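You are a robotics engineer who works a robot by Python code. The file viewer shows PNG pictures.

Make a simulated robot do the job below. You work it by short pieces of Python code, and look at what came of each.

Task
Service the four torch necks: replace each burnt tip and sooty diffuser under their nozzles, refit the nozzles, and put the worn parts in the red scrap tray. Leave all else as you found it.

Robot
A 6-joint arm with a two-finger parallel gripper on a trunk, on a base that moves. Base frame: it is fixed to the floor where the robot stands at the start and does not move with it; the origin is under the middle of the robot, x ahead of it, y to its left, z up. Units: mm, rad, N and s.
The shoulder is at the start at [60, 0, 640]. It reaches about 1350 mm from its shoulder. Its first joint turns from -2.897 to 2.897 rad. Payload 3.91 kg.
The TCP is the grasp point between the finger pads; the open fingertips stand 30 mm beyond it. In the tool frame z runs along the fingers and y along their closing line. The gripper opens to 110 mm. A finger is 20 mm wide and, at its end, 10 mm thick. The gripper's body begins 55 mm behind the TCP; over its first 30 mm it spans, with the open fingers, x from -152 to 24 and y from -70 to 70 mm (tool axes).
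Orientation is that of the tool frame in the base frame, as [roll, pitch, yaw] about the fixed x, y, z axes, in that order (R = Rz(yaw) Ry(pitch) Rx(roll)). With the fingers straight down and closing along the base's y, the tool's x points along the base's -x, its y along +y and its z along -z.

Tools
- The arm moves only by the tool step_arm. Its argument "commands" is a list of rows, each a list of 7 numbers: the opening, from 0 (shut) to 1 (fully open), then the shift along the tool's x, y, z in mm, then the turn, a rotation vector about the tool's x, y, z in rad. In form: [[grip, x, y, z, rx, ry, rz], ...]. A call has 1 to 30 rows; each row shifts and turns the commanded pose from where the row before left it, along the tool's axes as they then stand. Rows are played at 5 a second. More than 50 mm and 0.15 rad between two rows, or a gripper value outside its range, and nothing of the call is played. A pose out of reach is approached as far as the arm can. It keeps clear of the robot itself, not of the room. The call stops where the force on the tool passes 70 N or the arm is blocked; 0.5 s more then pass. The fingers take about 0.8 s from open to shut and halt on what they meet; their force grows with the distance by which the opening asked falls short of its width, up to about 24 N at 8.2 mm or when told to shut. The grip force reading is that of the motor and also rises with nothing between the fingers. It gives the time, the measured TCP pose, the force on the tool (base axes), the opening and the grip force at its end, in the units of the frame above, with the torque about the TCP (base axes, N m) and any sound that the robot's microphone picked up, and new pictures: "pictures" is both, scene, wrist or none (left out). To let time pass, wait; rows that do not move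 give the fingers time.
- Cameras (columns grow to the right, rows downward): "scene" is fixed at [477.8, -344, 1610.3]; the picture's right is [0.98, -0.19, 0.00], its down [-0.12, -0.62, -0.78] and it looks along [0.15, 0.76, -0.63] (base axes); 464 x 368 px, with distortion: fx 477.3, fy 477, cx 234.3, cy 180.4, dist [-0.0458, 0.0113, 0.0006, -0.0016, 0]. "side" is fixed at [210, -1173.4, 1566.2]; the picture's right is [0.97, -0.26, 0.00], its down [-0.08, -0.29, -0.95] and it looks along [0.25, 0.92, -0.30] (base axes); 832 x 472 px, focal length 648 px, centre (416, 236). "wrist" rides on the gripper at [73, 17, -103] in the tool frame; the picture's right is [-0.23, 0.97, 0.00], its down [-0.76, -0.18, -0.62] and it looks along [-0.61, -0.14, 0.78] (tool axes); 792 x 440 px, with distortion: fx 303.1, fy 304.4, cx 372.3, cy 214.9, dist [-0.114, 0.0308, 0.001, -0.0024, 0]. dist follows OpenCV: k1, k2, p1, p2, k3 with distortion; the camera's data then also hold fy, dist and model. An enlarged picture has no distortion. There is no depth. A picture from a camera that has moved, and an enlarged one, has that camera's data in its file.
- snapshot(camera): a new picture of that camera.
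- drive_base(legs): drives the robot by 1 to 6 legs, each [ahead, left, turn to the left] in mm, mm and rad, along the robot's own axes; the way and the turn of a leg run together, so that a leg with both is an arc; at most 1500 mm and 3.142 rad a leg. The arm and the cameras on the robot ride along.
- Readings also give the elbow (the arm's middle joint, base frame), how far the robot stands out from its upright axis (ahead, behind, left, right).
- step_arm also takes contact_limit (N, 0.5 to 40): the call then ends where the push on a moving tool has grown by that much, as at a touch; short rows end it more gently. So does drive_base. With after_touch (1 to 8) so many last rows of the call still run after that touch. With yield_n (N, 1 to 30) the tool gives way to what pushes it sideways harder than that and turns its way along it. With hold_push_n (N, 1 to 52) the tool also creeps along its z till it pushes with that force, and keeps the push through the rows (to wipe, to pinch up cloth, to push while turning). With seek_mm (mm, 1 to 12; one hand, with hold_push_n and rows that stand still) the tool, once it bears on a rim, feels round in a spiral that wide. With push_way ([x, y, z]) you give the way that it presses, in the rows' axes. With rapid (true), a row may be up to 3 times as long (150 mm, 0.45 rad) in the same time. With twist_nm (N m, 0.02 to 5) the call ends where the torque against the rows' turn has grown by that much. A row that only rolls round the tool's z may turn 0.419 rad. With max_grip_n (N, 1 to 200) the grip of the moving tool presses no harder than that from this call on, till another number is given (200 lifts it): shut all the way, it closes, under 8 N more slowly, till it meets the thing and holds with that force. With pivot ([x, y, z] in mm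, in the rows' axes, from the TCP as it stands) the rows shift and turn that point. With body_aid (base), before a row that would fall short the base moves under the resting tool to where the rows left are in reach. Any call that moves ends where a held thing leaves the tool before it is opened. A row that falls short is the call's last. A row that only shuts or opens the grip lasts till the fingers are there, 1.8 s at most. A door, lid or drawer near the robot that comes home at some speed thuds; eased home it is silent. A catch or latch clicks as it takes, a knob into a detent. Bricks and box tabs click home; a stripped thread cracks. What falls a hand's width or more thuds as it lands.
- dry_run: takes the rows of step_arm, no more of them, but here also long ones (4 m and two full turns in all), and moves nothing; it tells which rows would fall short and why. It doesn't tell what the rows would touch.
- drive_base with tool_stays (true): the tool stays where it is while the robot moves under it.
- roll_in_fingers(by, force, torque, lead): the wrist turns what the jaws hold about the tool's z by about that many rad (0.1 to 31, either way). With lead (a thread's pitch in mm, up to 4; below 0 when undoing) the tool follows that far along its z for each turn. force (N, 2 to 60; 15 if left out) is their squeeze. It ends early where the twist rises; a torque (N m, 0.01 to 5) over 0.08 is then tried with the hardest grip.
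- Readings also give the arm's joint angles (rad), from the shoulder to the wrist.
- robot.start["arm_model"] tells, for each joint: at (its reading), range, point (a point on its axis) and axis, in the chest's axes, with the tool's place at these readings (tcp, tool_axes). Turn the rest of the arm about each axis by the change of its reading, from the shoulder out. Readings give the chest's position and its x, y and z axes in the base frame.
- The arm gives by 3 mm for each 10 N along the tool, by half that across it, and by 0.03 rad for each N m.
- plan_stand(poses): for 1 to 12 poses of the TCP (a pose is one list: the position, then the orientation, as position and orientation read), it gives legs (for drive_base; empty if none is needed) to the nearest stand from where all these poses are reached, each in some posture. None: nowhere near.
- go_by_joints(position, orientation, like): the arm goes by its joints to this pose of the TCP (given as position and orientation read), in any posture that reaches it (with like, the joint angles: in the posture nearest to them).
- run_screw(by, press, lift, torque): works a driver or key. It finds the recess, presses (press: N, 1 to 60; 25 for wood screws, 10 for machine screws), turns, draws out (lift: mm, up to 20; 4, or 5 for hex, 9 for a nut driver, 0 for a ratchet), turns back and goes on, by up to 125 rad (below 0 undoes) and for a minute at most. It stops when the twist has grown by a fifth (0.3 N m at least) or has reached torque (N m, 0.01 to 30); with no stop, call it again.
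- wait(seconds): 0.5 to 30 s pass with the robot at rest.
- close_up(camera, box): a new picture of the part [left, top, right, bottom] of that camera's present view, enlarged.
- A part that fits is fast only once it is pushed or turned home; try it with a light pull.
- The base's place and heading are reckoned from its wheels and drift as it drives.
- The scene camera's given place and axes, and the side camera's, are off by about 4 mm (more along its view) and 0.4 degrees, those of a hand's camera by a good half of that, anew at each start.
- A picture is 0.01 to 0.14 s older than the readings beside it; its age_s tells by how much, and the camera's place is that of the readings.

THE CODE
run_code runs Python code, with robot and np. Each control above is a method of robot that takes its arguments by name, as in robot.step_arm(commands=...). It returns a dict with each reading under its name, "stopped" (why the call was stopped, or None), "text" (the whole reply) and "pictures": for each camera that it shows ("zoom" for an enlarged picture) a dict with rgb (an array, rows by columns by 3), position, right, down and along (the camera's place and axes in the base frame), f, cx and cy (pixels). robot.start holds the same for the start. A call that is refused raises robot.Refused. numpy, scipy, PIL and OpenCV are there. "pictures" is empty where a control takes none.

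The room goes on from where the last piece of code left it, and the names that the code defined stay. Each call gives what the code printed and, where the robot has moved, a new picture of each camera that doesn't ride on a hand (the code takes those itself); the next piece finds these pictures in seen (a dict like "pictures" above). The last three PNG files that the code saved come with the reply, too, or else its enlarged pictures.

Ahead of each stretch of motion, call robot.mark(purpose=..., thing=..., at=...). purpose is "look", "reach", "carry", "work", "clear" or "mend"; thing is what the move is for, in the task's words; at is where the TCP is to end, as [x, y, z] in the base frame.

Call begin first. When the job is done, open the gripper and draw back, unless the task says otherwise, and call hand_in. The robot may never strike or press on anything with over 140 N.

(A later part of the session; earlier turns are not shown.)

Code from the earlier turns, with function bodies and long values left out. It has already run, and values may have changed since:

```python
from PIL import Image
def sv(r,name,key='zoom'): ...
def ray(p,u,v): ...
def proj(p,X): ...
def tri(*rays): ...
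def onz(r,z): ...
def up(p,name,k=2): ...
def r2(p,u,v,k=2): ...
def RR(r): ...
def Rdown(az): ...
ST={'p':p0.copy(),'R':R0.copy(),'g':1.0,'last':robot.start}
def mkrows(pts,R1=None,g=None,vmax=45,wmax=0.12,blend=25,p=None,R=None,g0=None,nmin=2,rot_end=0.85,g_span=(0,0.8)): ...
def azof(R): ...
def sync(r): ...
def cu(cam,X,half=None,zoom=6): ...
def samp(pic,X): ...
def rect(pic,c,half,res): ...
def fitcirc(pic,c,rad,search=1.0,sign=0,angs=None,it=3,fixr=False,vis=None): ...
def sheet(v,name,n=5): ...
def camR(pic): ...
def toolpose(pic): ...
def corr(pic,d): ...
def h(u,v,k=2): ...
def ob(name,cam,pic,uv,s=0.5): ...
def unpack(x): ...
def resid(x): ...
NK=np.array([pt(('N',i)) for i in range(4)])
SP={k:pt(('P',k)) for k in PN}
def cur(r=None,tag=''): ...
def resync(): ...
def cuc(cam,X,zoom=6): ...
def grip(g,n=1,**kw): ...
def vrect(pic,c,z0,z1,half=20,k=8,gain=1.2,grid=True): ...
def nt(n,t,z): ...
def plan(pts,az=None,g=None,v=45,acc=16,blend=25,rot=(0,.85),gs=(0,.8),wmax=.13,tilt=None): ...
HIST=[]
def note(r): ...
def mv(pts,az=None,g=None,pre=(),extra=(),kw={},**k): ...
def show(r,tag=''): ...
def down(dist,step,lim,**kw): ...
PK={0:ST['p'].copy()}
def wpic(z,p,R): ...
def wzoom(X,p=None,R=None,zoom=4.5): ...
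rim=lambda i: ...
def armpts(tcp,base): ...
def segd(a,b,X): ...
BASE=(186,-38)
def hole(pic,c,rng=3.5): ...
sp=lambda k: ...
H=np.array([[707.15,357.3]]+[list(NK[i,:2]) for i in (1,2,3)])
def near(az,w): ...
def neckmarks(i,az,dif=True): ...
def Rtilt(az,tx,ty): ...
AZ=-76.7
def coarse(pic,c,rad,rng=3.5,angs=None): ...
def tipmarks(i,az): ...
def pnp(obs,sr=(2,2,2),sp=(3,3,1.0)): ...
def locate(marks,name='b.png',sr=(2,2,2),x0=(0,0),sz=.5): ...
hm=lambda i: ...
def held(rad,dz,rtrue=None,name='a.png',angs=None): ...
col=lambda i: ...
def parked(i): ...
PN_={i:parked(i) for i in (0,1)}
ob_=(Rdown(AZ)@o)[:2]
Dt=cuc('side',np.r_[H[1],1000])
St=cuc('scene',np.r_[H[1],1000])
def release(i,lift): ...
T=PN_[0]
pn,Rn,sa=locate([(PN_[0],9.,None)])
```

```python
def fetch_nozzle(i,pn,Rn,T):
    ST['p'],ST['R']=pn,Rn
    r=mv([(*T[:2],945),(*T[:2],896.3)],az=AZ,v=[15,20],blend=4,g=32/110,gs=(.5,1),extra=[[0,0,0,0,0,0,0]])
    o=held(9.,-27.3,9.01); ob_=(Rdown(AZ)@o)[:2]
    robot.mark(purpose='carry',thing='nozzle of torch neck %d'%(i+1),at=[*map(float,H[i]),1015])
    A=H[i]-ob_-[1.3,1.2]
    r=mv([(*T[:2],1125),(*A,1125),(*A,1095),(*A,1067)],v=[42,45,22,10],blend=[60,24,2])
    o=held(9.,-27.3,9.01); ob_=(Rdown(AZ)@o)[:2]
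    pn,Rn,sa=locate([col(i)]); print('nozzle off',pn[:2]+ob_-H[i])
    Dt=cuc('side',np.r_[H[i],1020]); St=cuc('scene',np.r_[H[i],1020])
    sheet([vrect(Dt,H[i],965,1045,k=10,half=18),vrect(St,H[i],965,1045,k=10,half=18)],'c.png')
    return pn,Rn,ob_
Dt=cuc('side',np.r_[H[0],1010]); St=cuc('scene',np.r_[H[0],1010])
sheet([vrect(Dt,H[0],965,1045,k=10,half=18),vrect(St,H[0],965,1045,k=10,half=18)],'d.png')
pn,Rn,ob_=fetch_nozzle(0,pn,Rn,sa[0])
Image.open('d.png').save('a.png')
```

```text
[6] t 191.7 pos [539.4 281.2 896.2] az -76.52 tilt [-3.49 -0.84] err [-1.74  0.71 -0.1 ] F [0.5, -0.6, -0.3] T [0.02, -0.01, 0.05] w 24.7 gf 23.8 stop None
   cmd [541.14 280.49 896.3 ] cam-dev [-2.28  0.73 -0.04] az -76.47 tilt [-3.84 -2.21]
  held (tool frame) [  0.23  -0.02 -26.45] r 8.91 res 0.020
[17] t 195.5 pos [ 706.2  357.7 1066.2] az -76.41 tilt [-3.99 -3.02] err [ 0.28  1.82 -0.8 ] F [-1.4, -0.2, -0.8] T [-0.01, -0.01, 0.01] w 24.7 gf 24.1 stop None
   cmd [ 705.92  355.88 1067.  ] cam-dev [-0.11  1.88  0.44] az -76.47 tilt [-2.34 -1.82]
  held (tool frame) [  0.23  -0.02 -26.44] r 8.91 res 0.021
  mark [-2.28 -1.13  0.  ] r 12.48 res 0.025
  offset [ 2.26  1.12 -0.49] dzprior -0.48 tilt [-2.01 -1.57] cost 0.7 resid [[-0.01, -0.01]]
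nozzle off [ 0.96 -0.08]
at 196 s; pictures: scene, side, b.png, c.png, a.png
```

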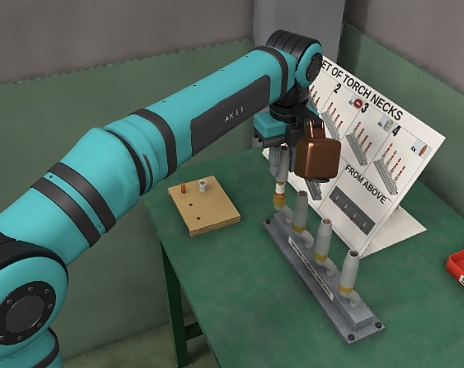

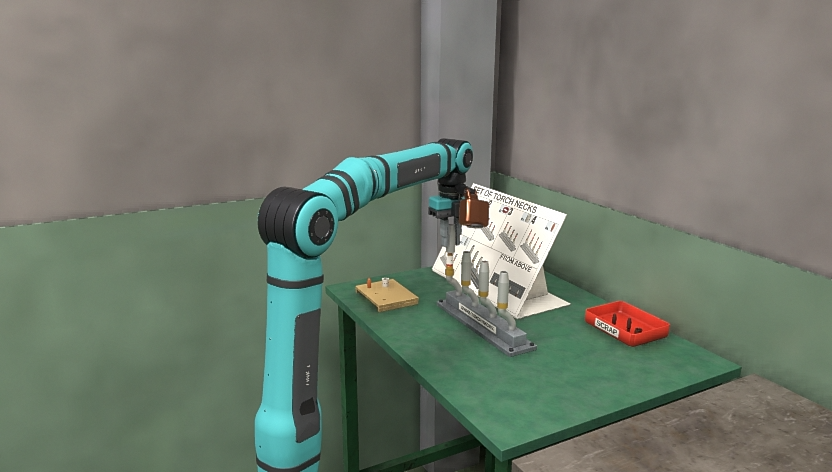

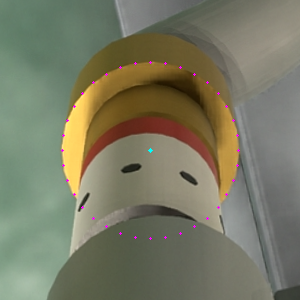

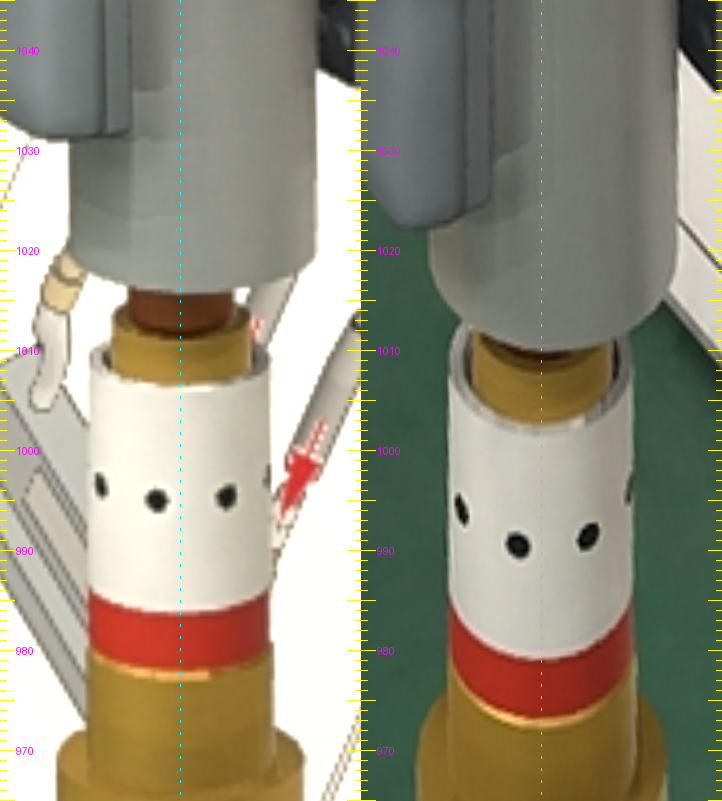

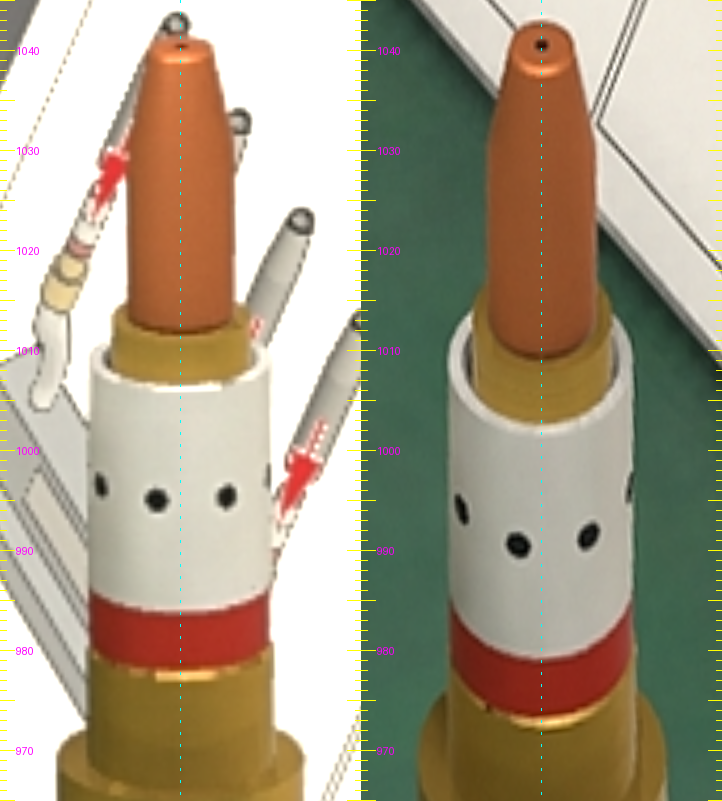

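```python
def seat_nozzle(i,off,zb,ob_,Rn):
    ST['p']=np.r_[H[i]-ob_+off,zb]; ST['R']=Rn; q=H[i]-ob_
    r=mv([(*q,zb-4),(*q,1024)],az=AZ,v=[3,5],blend=1,rot=(0,.2),kw=dict(contact_limit=10))
    if r['stopped']: print('stopped early'); return r
    robot.mark(purpose='work',thing='nozzle of torch neck %d'%(i+1),at=[*map(float,H[i]),1015])
    r=down(18,2,28)
    Dt=cuc('side',np.r_[H[i],1000]); St=cuc('scene',np.r_[H[i],1000])
    sheet([vrect(Dt,H[i],945,1045,k=8,half=18),vrect(St,H[i],945,1045,k=8,half=18)],'c.png'); return r
r=seat_nozzle(0,[1.0,-0.15],1066.3,ob_,Rn)
```

```text
[10] t 197.8 pos [ 704.4  357.5 1026.8] az -76.52 tilt [-3.03 -2.78] err [-2.82  0.42  2.8 ] F [3.5, 1.5, 0.4] T [0.1, -0.12, -0.01] w 24.7 gf 24.0 stop None
   cmd [ 707.22  357.08 1024.  ] cam-dev [-2.43  0.79  3.19] az -76.47 tilt [-0.67  0.19]
down t 200.0 pos [ 705.7  357.7 1013.7] az -76.52 tilt [2.06 2.55] err [-1.52  0.62  7.7 ] F [3.0, 2.1, 18.0] T [0.0, -0.02, 0.0] w 24.7 gf 23.8 stop None
    ['heard: snap']
   cmd [ 707.22  357.08 1006.  ] cam-dev [-0.85  1.01  8.85] az -76.47 tilt [3.07 3.32]
at 200 s; pictures: scene, side, c.png
```

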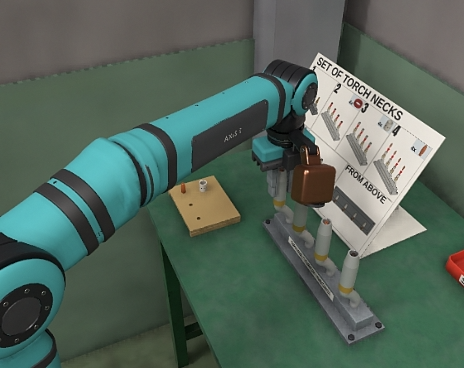

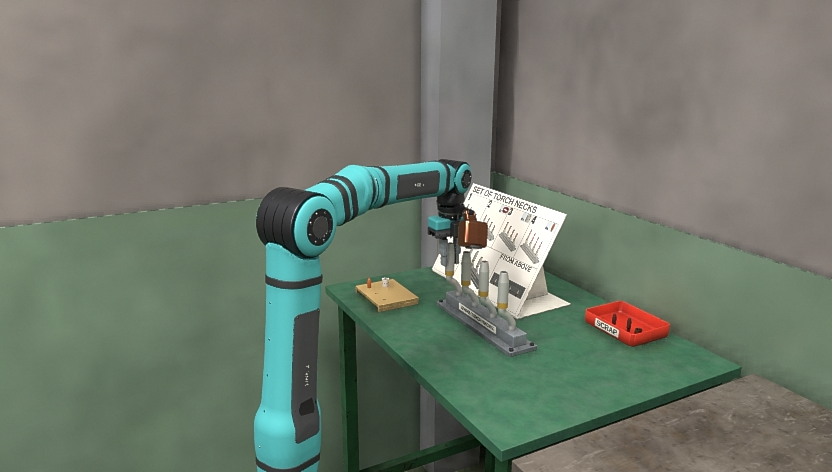

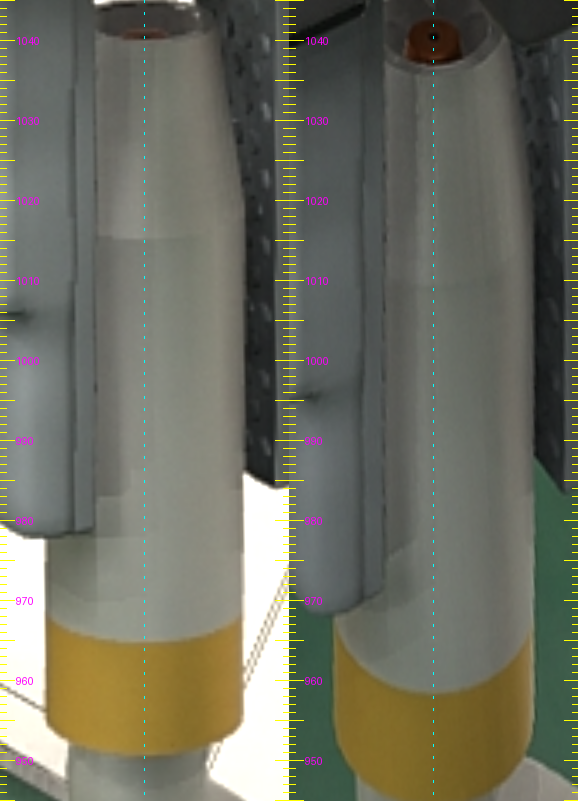

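```python
r=release(0,6.5)
ST['p'][2]=(HIST[-1]['rd'][2]+HIST[-1]['cam'][2])/2-.3; ST['R']=Rtilt(-76.5,1,1)
def reach_nozzle(i,j):
    robot.mark(purpose='reach',thing='nozzle of torch neck %d'%(i+1),at=[*map(float,H[i]),1015])
    r=mv([(*H[j],1102),(*H[i],1102),(*H[i],1032),(*H[i],1017)],az=AZ,v=[30,42,28,10],blend=[24,24,2])
    return locate([(NK[i],9.,None),col(i)])
pn,Rn,sa=reach_nozzle(2,0)
```

```text
t 201.0 pos [ 704.3  357.5 1013.2] az -76.52 tilt [0.11 2.08] err [-2.92  0.42  0.7 ] F [0.3, 0.8, 0.2] T [0.02, 0.0, -0.03] w 41.8 gf 0.2 stop None
   cmd [ 707.22  357.08 1012.5 ] cam-dev [-2.42  1.41  0.43] az -76.52 tilt [1.18 2.33]
[14] t 204.2 pos [ 739.2  201.7 1016.3] az -76.98 tilt [-3.43  3.31] err [-5.06  0.21 -0.7 ] F [0.2, -0.2, 0.1] T [-0.02, -0.01, 0.0] w 41.8 gf 0.1 stop None
   cmd [ 744.26  201.49 1017.  ] cam-dev [-4.87  1.2   0.47] az -76.91 tilt [-3.75  7.17]
  mark [2.25 1.04 0.  ] r 8.95 res 0.019
  mark [2.26 0.54 0.  ] r 12.54 res 0.022
  offset [-2.27 -0.48  0.05] dzprior -0.42 tilt [-2.41  4.62] cost 2.5 resid [[-0.0, 0.08], [0.01, -0.12]]
at 204 s; pictures: scene, side, b.png
```

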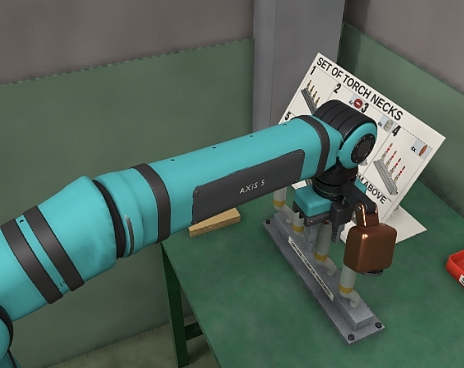

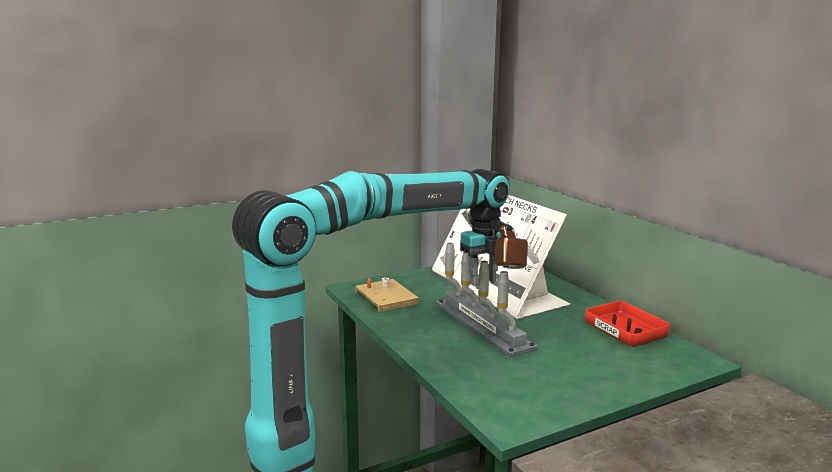

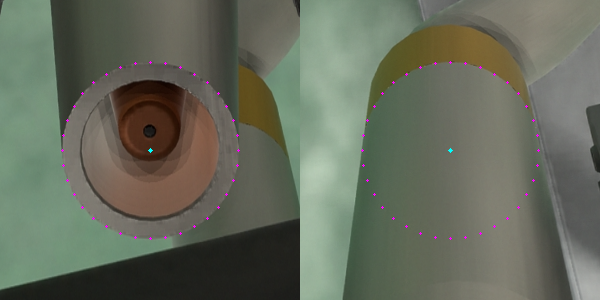

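```python
ST['p'],ST['R']=pn,Rn
r=mv([(*(H[2]-[.4,0]),1015)],az=AZ,g=32/110,v=3,extra=[[0,0,0,0,0,0,0]])
robot.mark(purpose='work',thing='nozzle of torch neck 3',at=[*map(float,H[2]),1055])
q=ST['p'][:2]
r=mv([(*q,1024),(*q,1055)],v=[4,15],blend=2)
Dt=cuc('side',np.r_[H[2],1000]); St=cuc('scene',np.r_[H[2],1000])
sheet([vrect(Dt,H[2],955,1035,k=10,half=18),vrect(St,H[2],955,1035,k=10,half=18)],'c.png')
up(wzoom(np.r_[H[2],995],zoom=5),'a.png',1)
```

```text
[3] t 205.3 pos [ 740.5  202.5 1016. ] az -76.98 tilt [3.05 2.76] err [-3.36  1.01  1.  ] F [-0.3, 0.7, 0.5] T [0.0, 0.0, -0.01] w 24.6 gf 24.1 stop None
   cmd [ 743.86  201.49 1015.  ] cam-dev [-2.58  2.37  0.85] az -76.92 tilt [2.13 2.03]
[5] t 206.9 pos [ 742.3  201.4 1055.6] az -76.98 tilt [3.05 2.76] err [-1.56 -0.09  0.6 ] F [0.0, -0.3, -0.6] T [-0.02, 0.01, 0.02] w 24.6 gf 23.4 stop None
    ['heard: pop']
   cmd [ 743.86  201.49 1055.  ] cam-dev [-0.6   0.78  0.61] az -76.82 tilt [2.62 1.19]
at 207 s; pictures: scene, side, c.png, a.png
```

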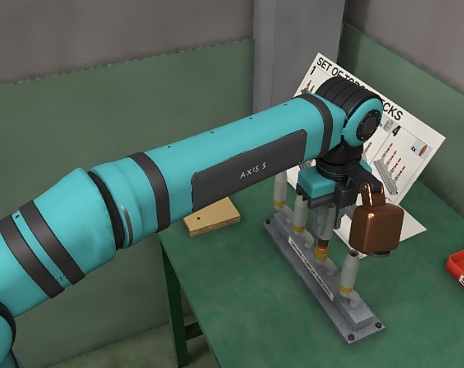

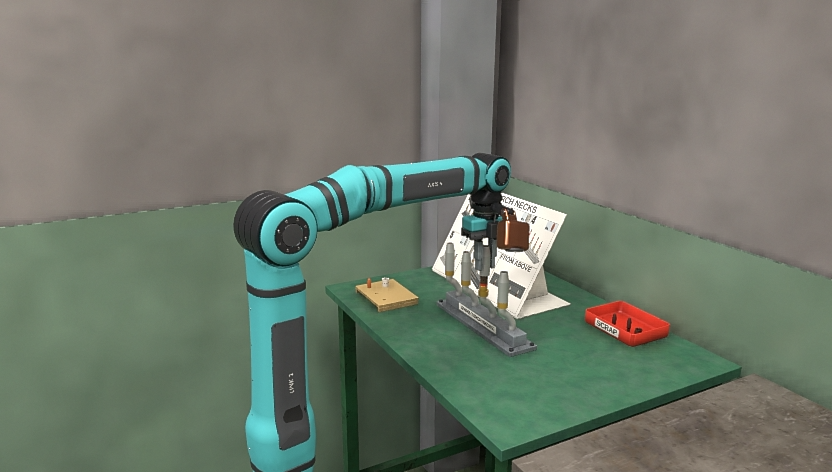

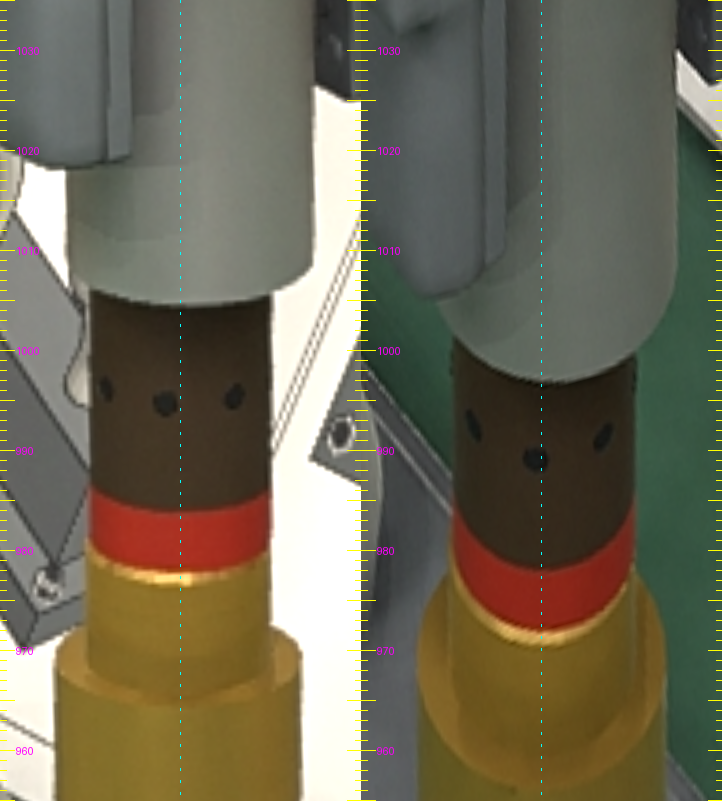

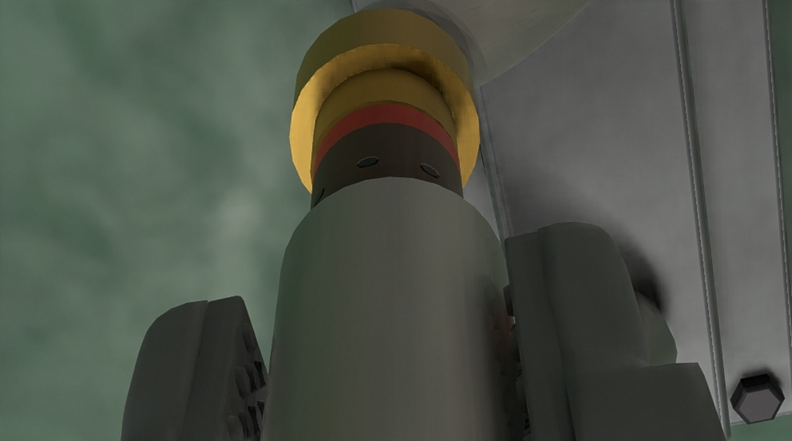

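```python
ST['p']=np.r_[H[2]+[.9,-.3],1055.2]; ST['R']=Rtilt(-76.9,2.5,2)
def park_rest(i,n,t):
    r=down(9,1.8,3)
    z=(HIST[-1]['rd'][2]+HIST[-1]['cam'][2])/2-.3
    assert r['stopped'] and abs(z-896)<2,z
    ST['p']=np.r_[ST['p'][:2],896.0]; PK[i]=ST['p'].copy()
    robot.mark(purpose='clear',thing='nozzle of torch neck %d'%(i+1),at=list(map(float,nt(n,t,970))))
    return grip(40/110)
robot.mark(purpose='carry',thing='nozzle of torch neck 3',at=list(map(float,nt(660,25,896))))
r=mv([(*H[2],1122),nt(660,25,1122),nt(660,25,902)],az=AZ,v=[24,45,42],blend=[22,70])
r=park_rest(2,660,25)
robot.mark(purpose='reach',thing='sooty diffuser of torch neck 3',at=[*map(float,H[2]),1022])
a=ST['p']
r=mv([(a[0],a[1],1108),(*H[2],1108),(*H[2],1078)],g=32/110,gs=(.35,.9),v=[42,45,14],blend=[70,24])
pn,Rn,sa=locate([(np.r_[H[2],1040.6],.65,None),col(2)])
Dt=cuc('side',np.r_[H[2],1010]); St=cuc('scene',np.r_[H[2],1010])
sheet([vrect(Dt,H[2],965,1045,k=10,half=18),vrect(St,H[2],965,1045,k=10,half=18)],'c.png')
up(wzoom(np.r_[H[2],1015],zoom=4.5),'a.png',1)
```

```text
[14] t 210.0 pos [632.9 174.9 904.1] az -76.98 tilt [ 1.   -6.95] err [-3.65 -1.26  2.1 ] F [0.0, -0.2, -0.8] T [0.01, 0.03, -0.06] w 24.6 gf 24.0 stop None
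   cmd [636.55 176.16 902.  ] cam-dev [-2.75 -0.55  1.39] az -76.94 tilt [ 3.6  -5.16]
down t 211.8 pos [632.9 176.8 895.4] az -76.98 tilt [ 2.15 -6.69] err [-3.65  0.64  2.4 ] F [1.1, 0.4, 0.2] T [0.04, 0.0, 0.02] w 24.6 gf 23.9 stop stopped in row 5: the force on the tool changed by as much as was asked; the commanded pose now lies on the row's line, as far along as the tool got
    ["stopped in row 5: the force on the tool changed by as much as was asked; the commanded pose now lies on the row's line, as far along as the tool got"]
   cmd [636.55 176.16 893.  ] cam-dev [-1.74 -0.36  2.13] az -76.97 tilt [ 4.97 -4.34]
grip t 212.6 pos [632.9 176.7 895.4] az -76.47 tilt [ 2.21 -6.67] err [-3.65  0.54 -0.6 ] F [0.2, 0.3, 0.1] T [0.0, -0.03, 0.0] w 39.4 gf 0.0 stop None
    ['mean force: [0.14, -0.24, 0.24]']
[12] t 215.9 pos [ 741.8  203.  1076.9] az -76.52 tilt [  1.01 -11.07] err [-2.46  1.51 -1.1 ] F [0.2, -0.4, -0.6] T [0.01, 0.02, -0.05] w 31.9 gf 0.0 stop None
   cmd [ 744.26  201.49 1078.  ] cam-dev [-1.34  1.57 -1.85] az -76.50 tilt [ 5.88 -8.62]
  mark [ 0.29 -0.43  0.  ] r 0.68 res 0.016
  mark [ 0.25 -0.36  0.  ] r 12.49 res 0.027
  offset [-0.29  0.4  -1.81] dzprior -1.77 tilt [ 2.44 -6.76] cost 0.1 resid [[0.01, -0.02], [-0.02, 0.03]]
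at 216 s; pictures: scene, side, b.png, c.png, a.png
```

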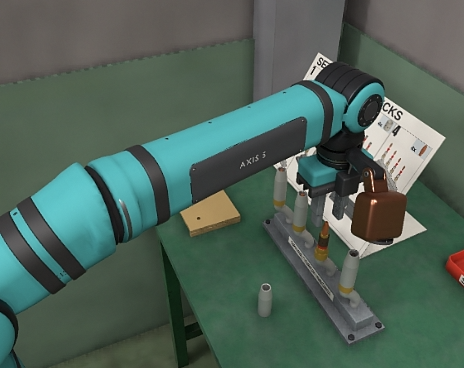

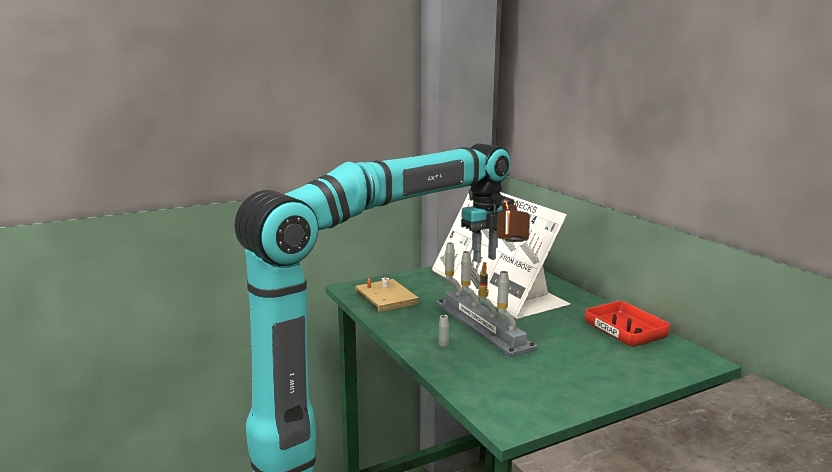

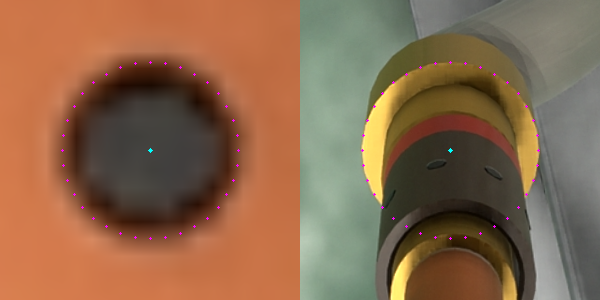

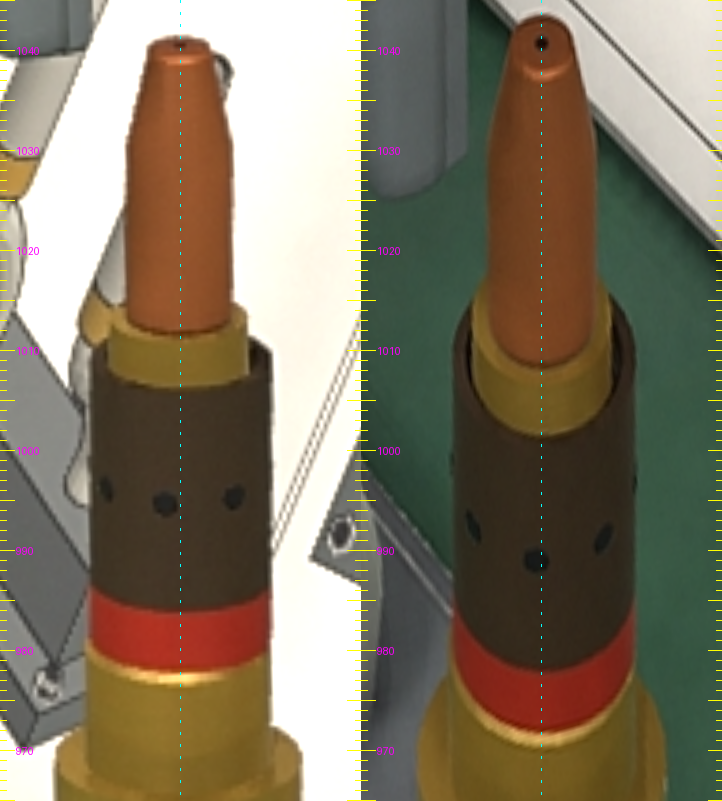

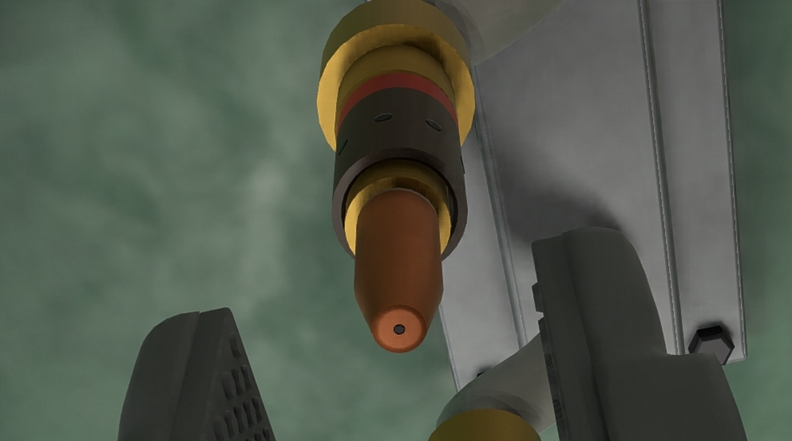

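```python
ST['p'],ST['R']=pn,Rn
r=mv([(*H[2],1066),(*H[2],1036),(*H[2],1022)],az=AZ,v=[14,20,10],blend=3,g=28/110,extra=[[13/110,0,0,0,0,0,0]],rot=(0,.5))
robot.mark(purpose='carry',thing='sooty diffuser of torch neck 3',at=list(map(float,nt(1097,-68,896))))
r=mv([(*H[2],1050),(*H[2],1085)],v=[8,14],blend=1)
Dt=cuc('side',np.r_[H[2],1020]); St=cuc('scene',np.r_[H[2],1020])
sheet([vrect(Dt,H[2],965,1075,k=7,half=20),vrect(St,H[2],965,1075,k=7,half=20)],'c.png')
for tcp in [nt(1088,-100,903),nt(1097,-68,896),nt(1100,-138,901)]:
    A=armpts(tcp,BASE); print(min(segd(A[1],A[2],NK[i]) for i in range(4)))
```

```text
[6] t 217.9 pos [ 740.7  201.2 1022.5] az -76.47 tilt [-6.37  2.58] err [-3.56 -0.29  0.5 ] F [0.4, -0.4, -0.2] T [-0.02, -0.06, -0.02] w 17.7 gf 14.3 stop None
   cmd [ 744.26  201.49 1022.  ] cam-dev [-3.26  0.84 -0.51] az -76.47 tilt [-4.42  2.74]
[7] t 219.7 pos [ 741.6  201.4 1085.3] az -76.47 tilt [-5.91  0.64] err [-2.66 -0.09  0.3 ] F [0.4, -0.1, -1.2] T [0.0, 0.04, -0.01] w 17.7 gf 14.1 stop None
   cmd [ 744.26  201.49 1085.  ] cam-dev [-1.06  1.02 -1.04] az -76.40 tilt [-6.24  0.56]
97.72379508552324
85.28835687883715
106.44630206834621
at 220 s; pictures: scene, side, c.png
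```

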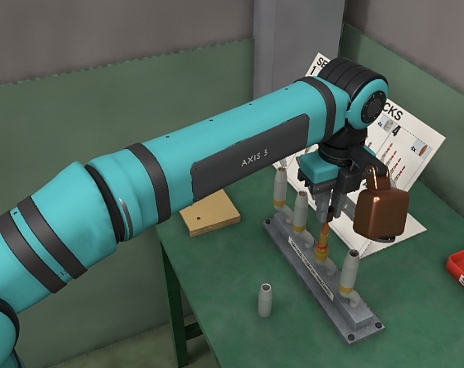

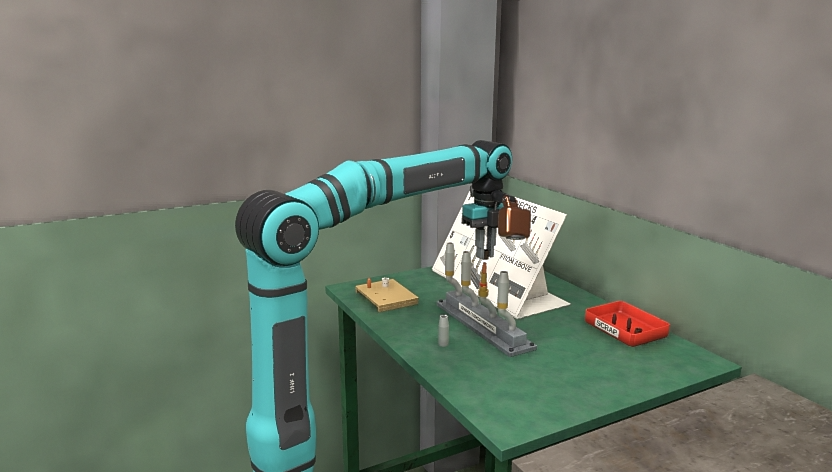

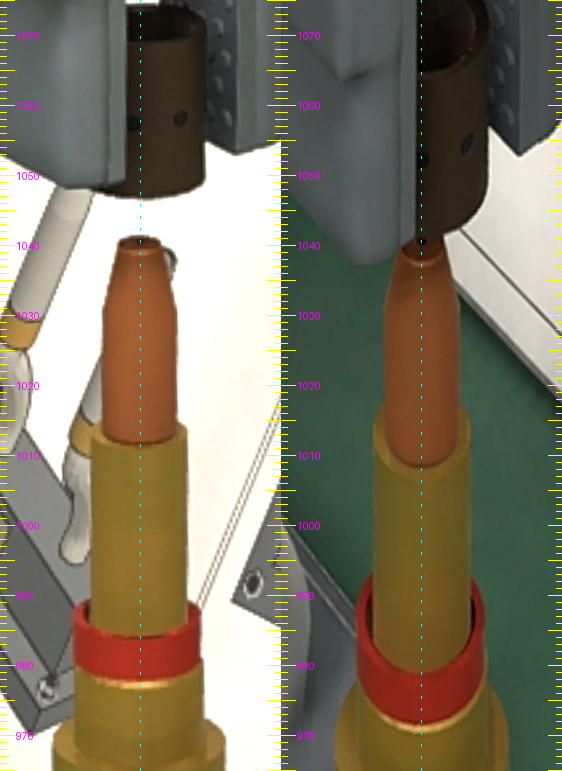

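```python
ST['R']=Rtilt(-76.5,-4,1)
r=mv([(*H[2],1105),nt(1096,-68,1095),nt(1096,-68,896)],az=AZ,v=[30,46,38],blend=[18,90],kw=dict(pictures='wrist'))
up(r['pictures']['wrist'],'a.png',1)
assert not r['stopped']
robot.mark(purpose='clear',thing='sooty diffuser in the scrap tray',at=list(map(float,nt(1096,-68,1000))))
r=grip(30/110)
T=SP['difA']
robot.mark(purpose='reach',thing='new diffuser',at=[*map(float,T[:2]),906])
r=mv([nt(1096,-68,1112),nt(880,20,1112),(*T[:2],1112),(*T[:2],952),(*T[:2],937)],v=[45,47,47,40,10],blend=[80,80,70,3],kw=dict(pictures='wrist'))
up(r['pictures']['wrist'],'c.png',1)
pn,Rn,sa=locate([sp('difA'),sp('tipA')])
```

```text
[16] t 223.3 pos [1081.2  186.4  895.1] az -76.92 tilt [-2.3  -1.56] err [-1.05  0.44 -0.9 ] F [-0.1, -0.3, -0.2] T [0.01, 0.02, 0.05] w 17.7 gf 13.6 stop None
   cmd [1082.25  185.96  896.  ] cam-dev [-0.28  1.1  -0.31] az -76.93 tilt [-2.71  0.11]
grip t 223.8 pos [1080.7  186.6  894.8] az -77.04 tilt [ 3.42 -3.32] err [-1.55  0.64 -1.2 ] F [0.3, 0.3, -0.5] T [0.01, 0.02, 0.02] w 29.7 gf 0.0 stop None
    ['mean force: [0.0, 0.07, -0.19]']
[26] t 229.6 pos [568.2 530.3 937.6] az -77.15 tilt [0.58 0.13] err [-1.71  1.62  0.6 ] F [-0.5, 0.6, -0.2] T [-0.01, 0.04, 0.01] w 29.7 gf 0.0 stop None
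   cmd [569.91 528.68 937.  ] cam-dev [-1.77  1.27  1.23] az -77.06 tilt [0.52 0.96]
  mark [-0.93 -0.23  0.  ] r 9.17 res 0.013
  mark [-0.82 -0.53  0.  ] r 0.67 res 0.011
  offset [0.86 0.43 0.73] dzprior 0.61 tilt [0.74 0.29] cost 1.6 resid [[-0.05, 0.13], [0.02, -0.12]]
at 230 s; pictures: scene, side, a.png, c.png, b.png
```

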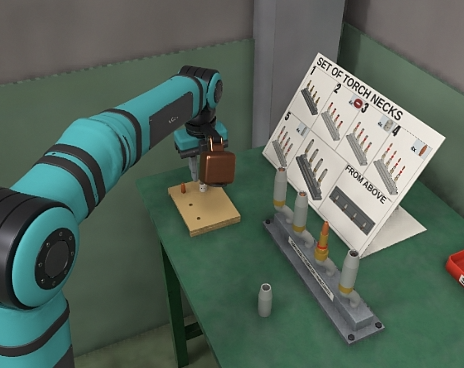

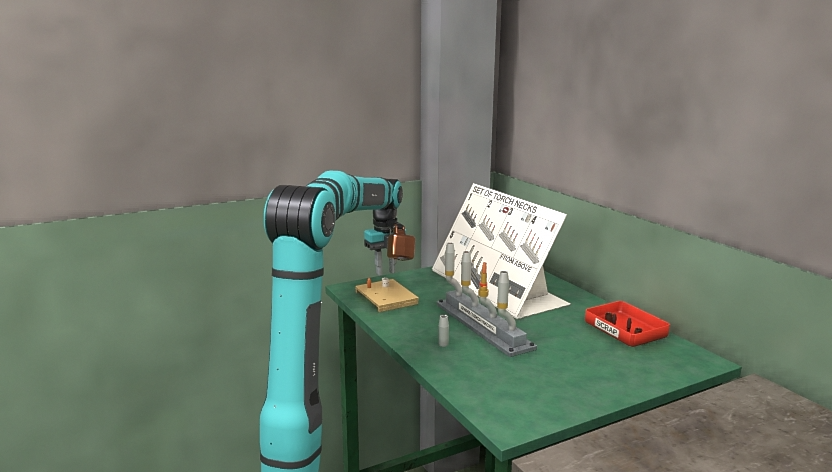

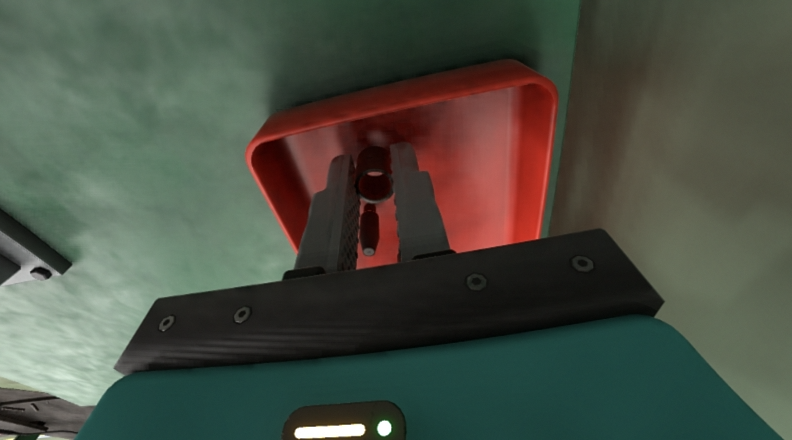

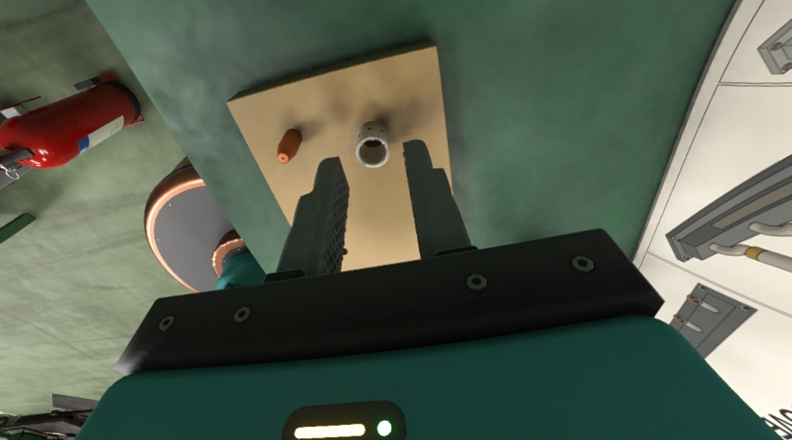

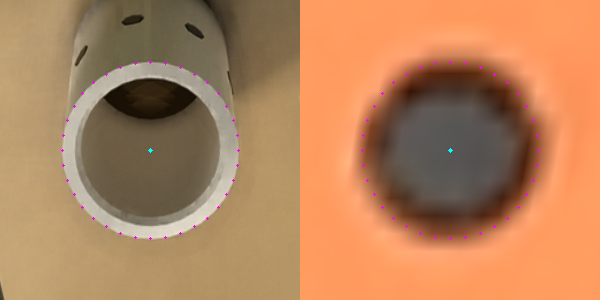

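```python
ST['p'],ST['R']=pn,Rn; T=sa[0]
r=mv([(*T[:2],928),(*T[:2],906.5)],az=AZ,v=[10,12],blend=4,g=26/110,extra=[[13/110,0,0,0,0,0,0]])
o=held(9.15,14,9.19); ob_=(Rdown(AZ)@o)[:2]; dzd=o[2]
robot.mark(purpose='carry',thing='new diffuser',at=[*map(float,H[2]),1023.5])
A=H[2]-ob_-[1.2,1.2]
r=mv([(*T[:2],1115),(*A,1115),(*A,1092),(*A,1082)],v=[42,45,20,8],blend=[60,20,2])
o=held(9.15,dzd,9.19); ob_=(Rdown(AZ)@o)[:2]
pn,Rn,sa=locate([col(2)]); print('diffuser off',pn[:2]+ob_-H[2],pn)
Dt=cuc('side',np.r_[H[2],1040]); St=cuc('scene',np.r_[H[2],1040])
sheet([vrect(Dt,H[2],1005,1070,k=12,half=16),vrect(St,H[2],1005,1070,k=12,half=16)],'c.png')
```

```text
[5] t 231.2 pos [567.2 530.3 905.1] az -77.15 tilt [-1.33 -1.33] err [-2.66  1.49 -1.4 ] F [0.1, 0.2, -0.3] T [-0.02, -0.02, 0.01] w 17.7 gf 11.9 stop None
   cmd [569.86 528.81 906.5 ] cam-dev [-3.27  0.81 -1.11] az -77.00 tilt [-1.7  -1.24]
  held (tool frame) [-0.49  0.04 13.75] r 9.21 res 0.031
[19] t 235.4 pos [ 739.9  201.5 1081.6] az -77.15 tilt [-1.33 -1.33] err [-3.01  0.74 -0.4 ] F [0.6, -0.8, -0.5] T [0.0, 0.0, 0.01] w 17.7 gf 11.9 stop None
   cmd [ 742.91  200.76 1082.  ] cam-dev [-2.26  1.22 -0.9 ] az -77.12 tilt [-1.51 -2.59]
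  held (tool frame) [-0.47  0.05 13.76] r 9.19 res 0.017
  mark [-0.17 -0.12  0.  ] r 12.51 res 0.021
  offset [ 0.17  0.12 -0.95] dzprior -0.95 tilt [-0.94 -1.3 ] cost 0.0 resid [[-0.0, -0.0]]
diffuser off [-1.03 -1.05] [ 743.08  200.88 1081.05]
at 235 s; pictures: scene, side, a.png, b.png, c.png
```

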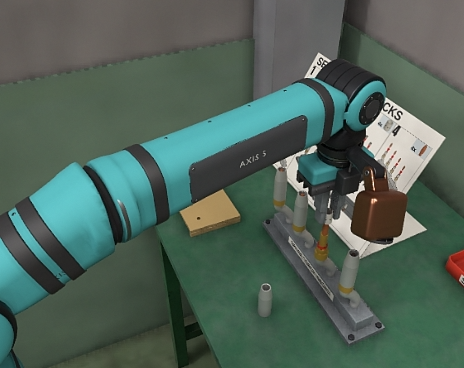

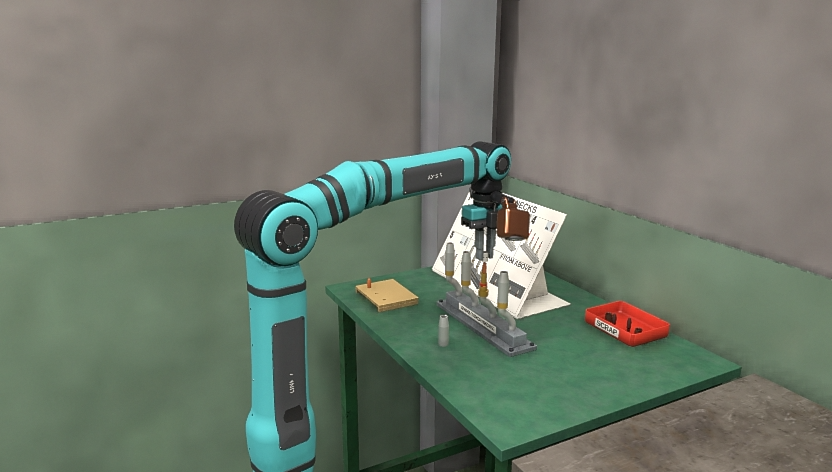

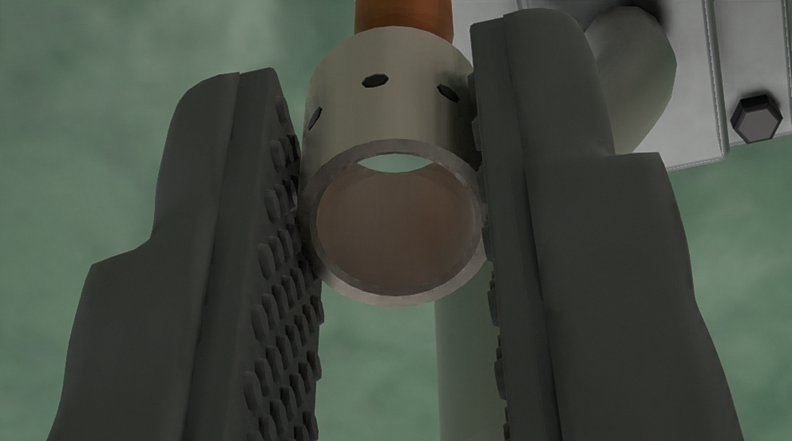

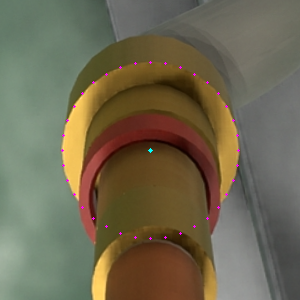

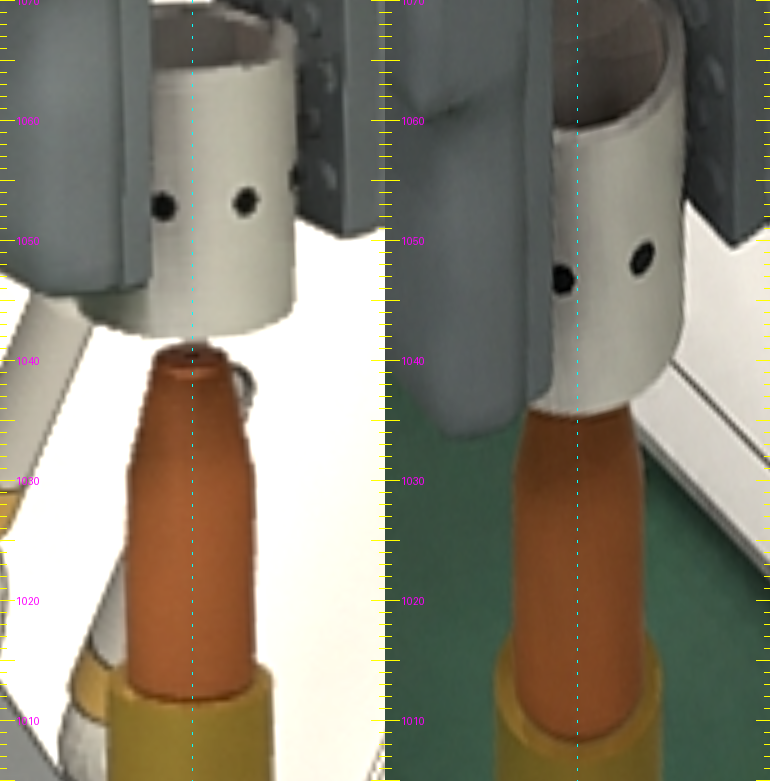

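```python
q=H[2]-ob_
ST['p']=np.r_[q+[-1.0,-1.15],1081.0]; ST['R']=Rtilt(-77.0,-1,-1.3)
r=mv([(*q,1076),(*q,1052)],az=AZ,v=[4,8],blend=2,rot=(0,.3))
pn,Rn,sa=locate([col(2)]); print('diffuser off',pn[:2]+ob_-H[2],pn)
Dt=cuc('side',np.r_[H[2],1020]); St=cuc('scene',np.r_[H[2],1020])
sheet([vrect(Dt,H[2],995,1050,k=12,half=16),vrect(St,H[2],995,1050,k=12,half=16)],'c.png')
```

```text
[5] t 236.8 pos [ 740.8  203.4 1052.1] az -76.52 tilt [-2.79 -3.75] err [-3.31  1.47  0.1 ] F [-0.6, -0.7, 1.2] T [0.03, 0.02, 0.01] w 17.7 gf 12.0 stop None
   cmd [ 744.11  201.93 1052.  ] cam-dev [-2.25  1.3  -0.57] az -76.43 tilt [-1.45 -3.1 ]
  mark [-0.17 -0.96  0.  ] r 12.50 res 0.021
  offset [ 0.17  0.95 -0.55] dzprior -0.53 tilt [-1.41 -2.25] cost 0.1 resid [[-0.0, -0.0]]
diffuser off [0.17 0.95] [ 744.28  202.88 1051.45]
at 237 s; pictures: scene, side, b.png, c.png
```

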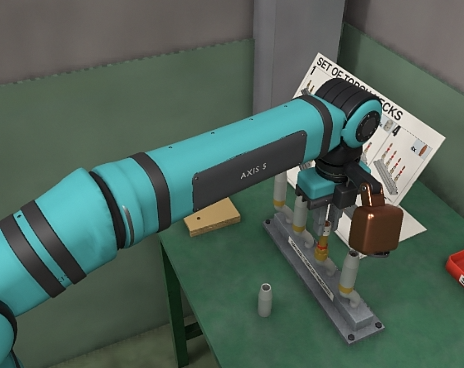

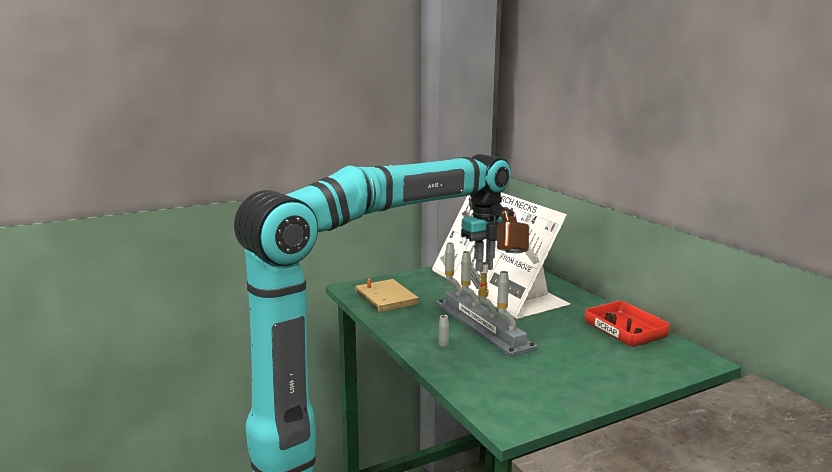

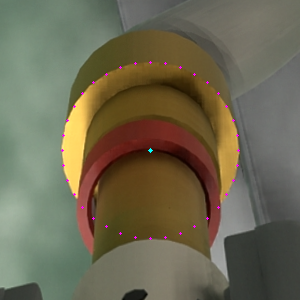

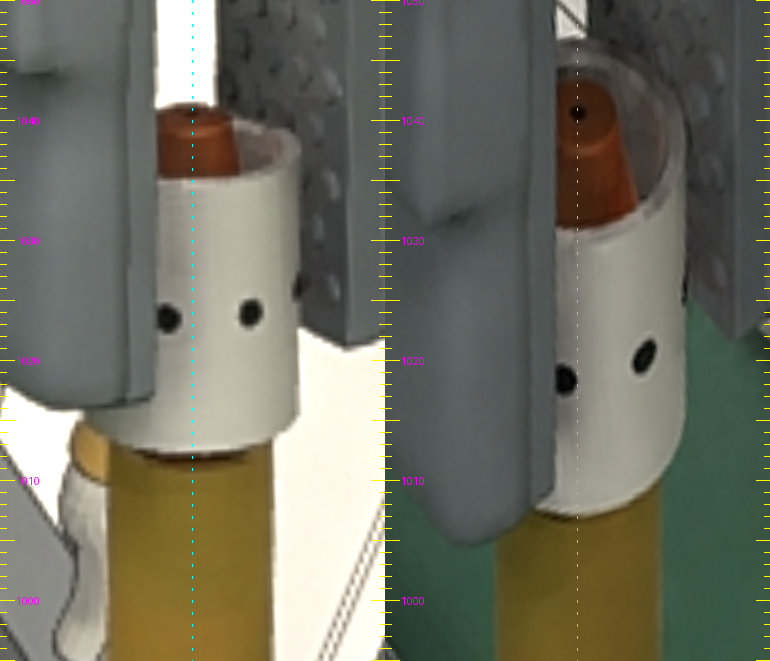

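```python
ST['p']=np.r_[q+[0.15,0.7],1051.5]
r=mv([(*q,1050.6),(*q,1047),(*q,1026),(*q,1022.0)],v=[2,2.5,4,2.5],blend=.4,kw=dict(contact_limit=12))
Dt=cuc('side',np.r_[H[2],1010]); St=cuc('scene',np.r_[H[2],1010])
sheet([vrect(Dt,H[2],970,1045,k=10,half=16),vrect(St,H[2],970,1045,k=10,half=16)],'c.png')
```

```text
[9] t 238.9 pos [ 741.9  200.7 1024.2] az -76.41 tilt [ 1.78 -0.6 ] err [-2.21 -1.23  2.2 ] F [1.2, 1.1, 2.2] T [-0.01, 0.0, -0.02] w 17.7 gf 12.2 stop None
   cmd [ 744.11  201.93 1022.  ] cam-dev [-2.22  0.61  2.5 ] az -76.52 tilt [ 2.01 -0.02]
at 239 s; pictures: scene, side, c.png
```

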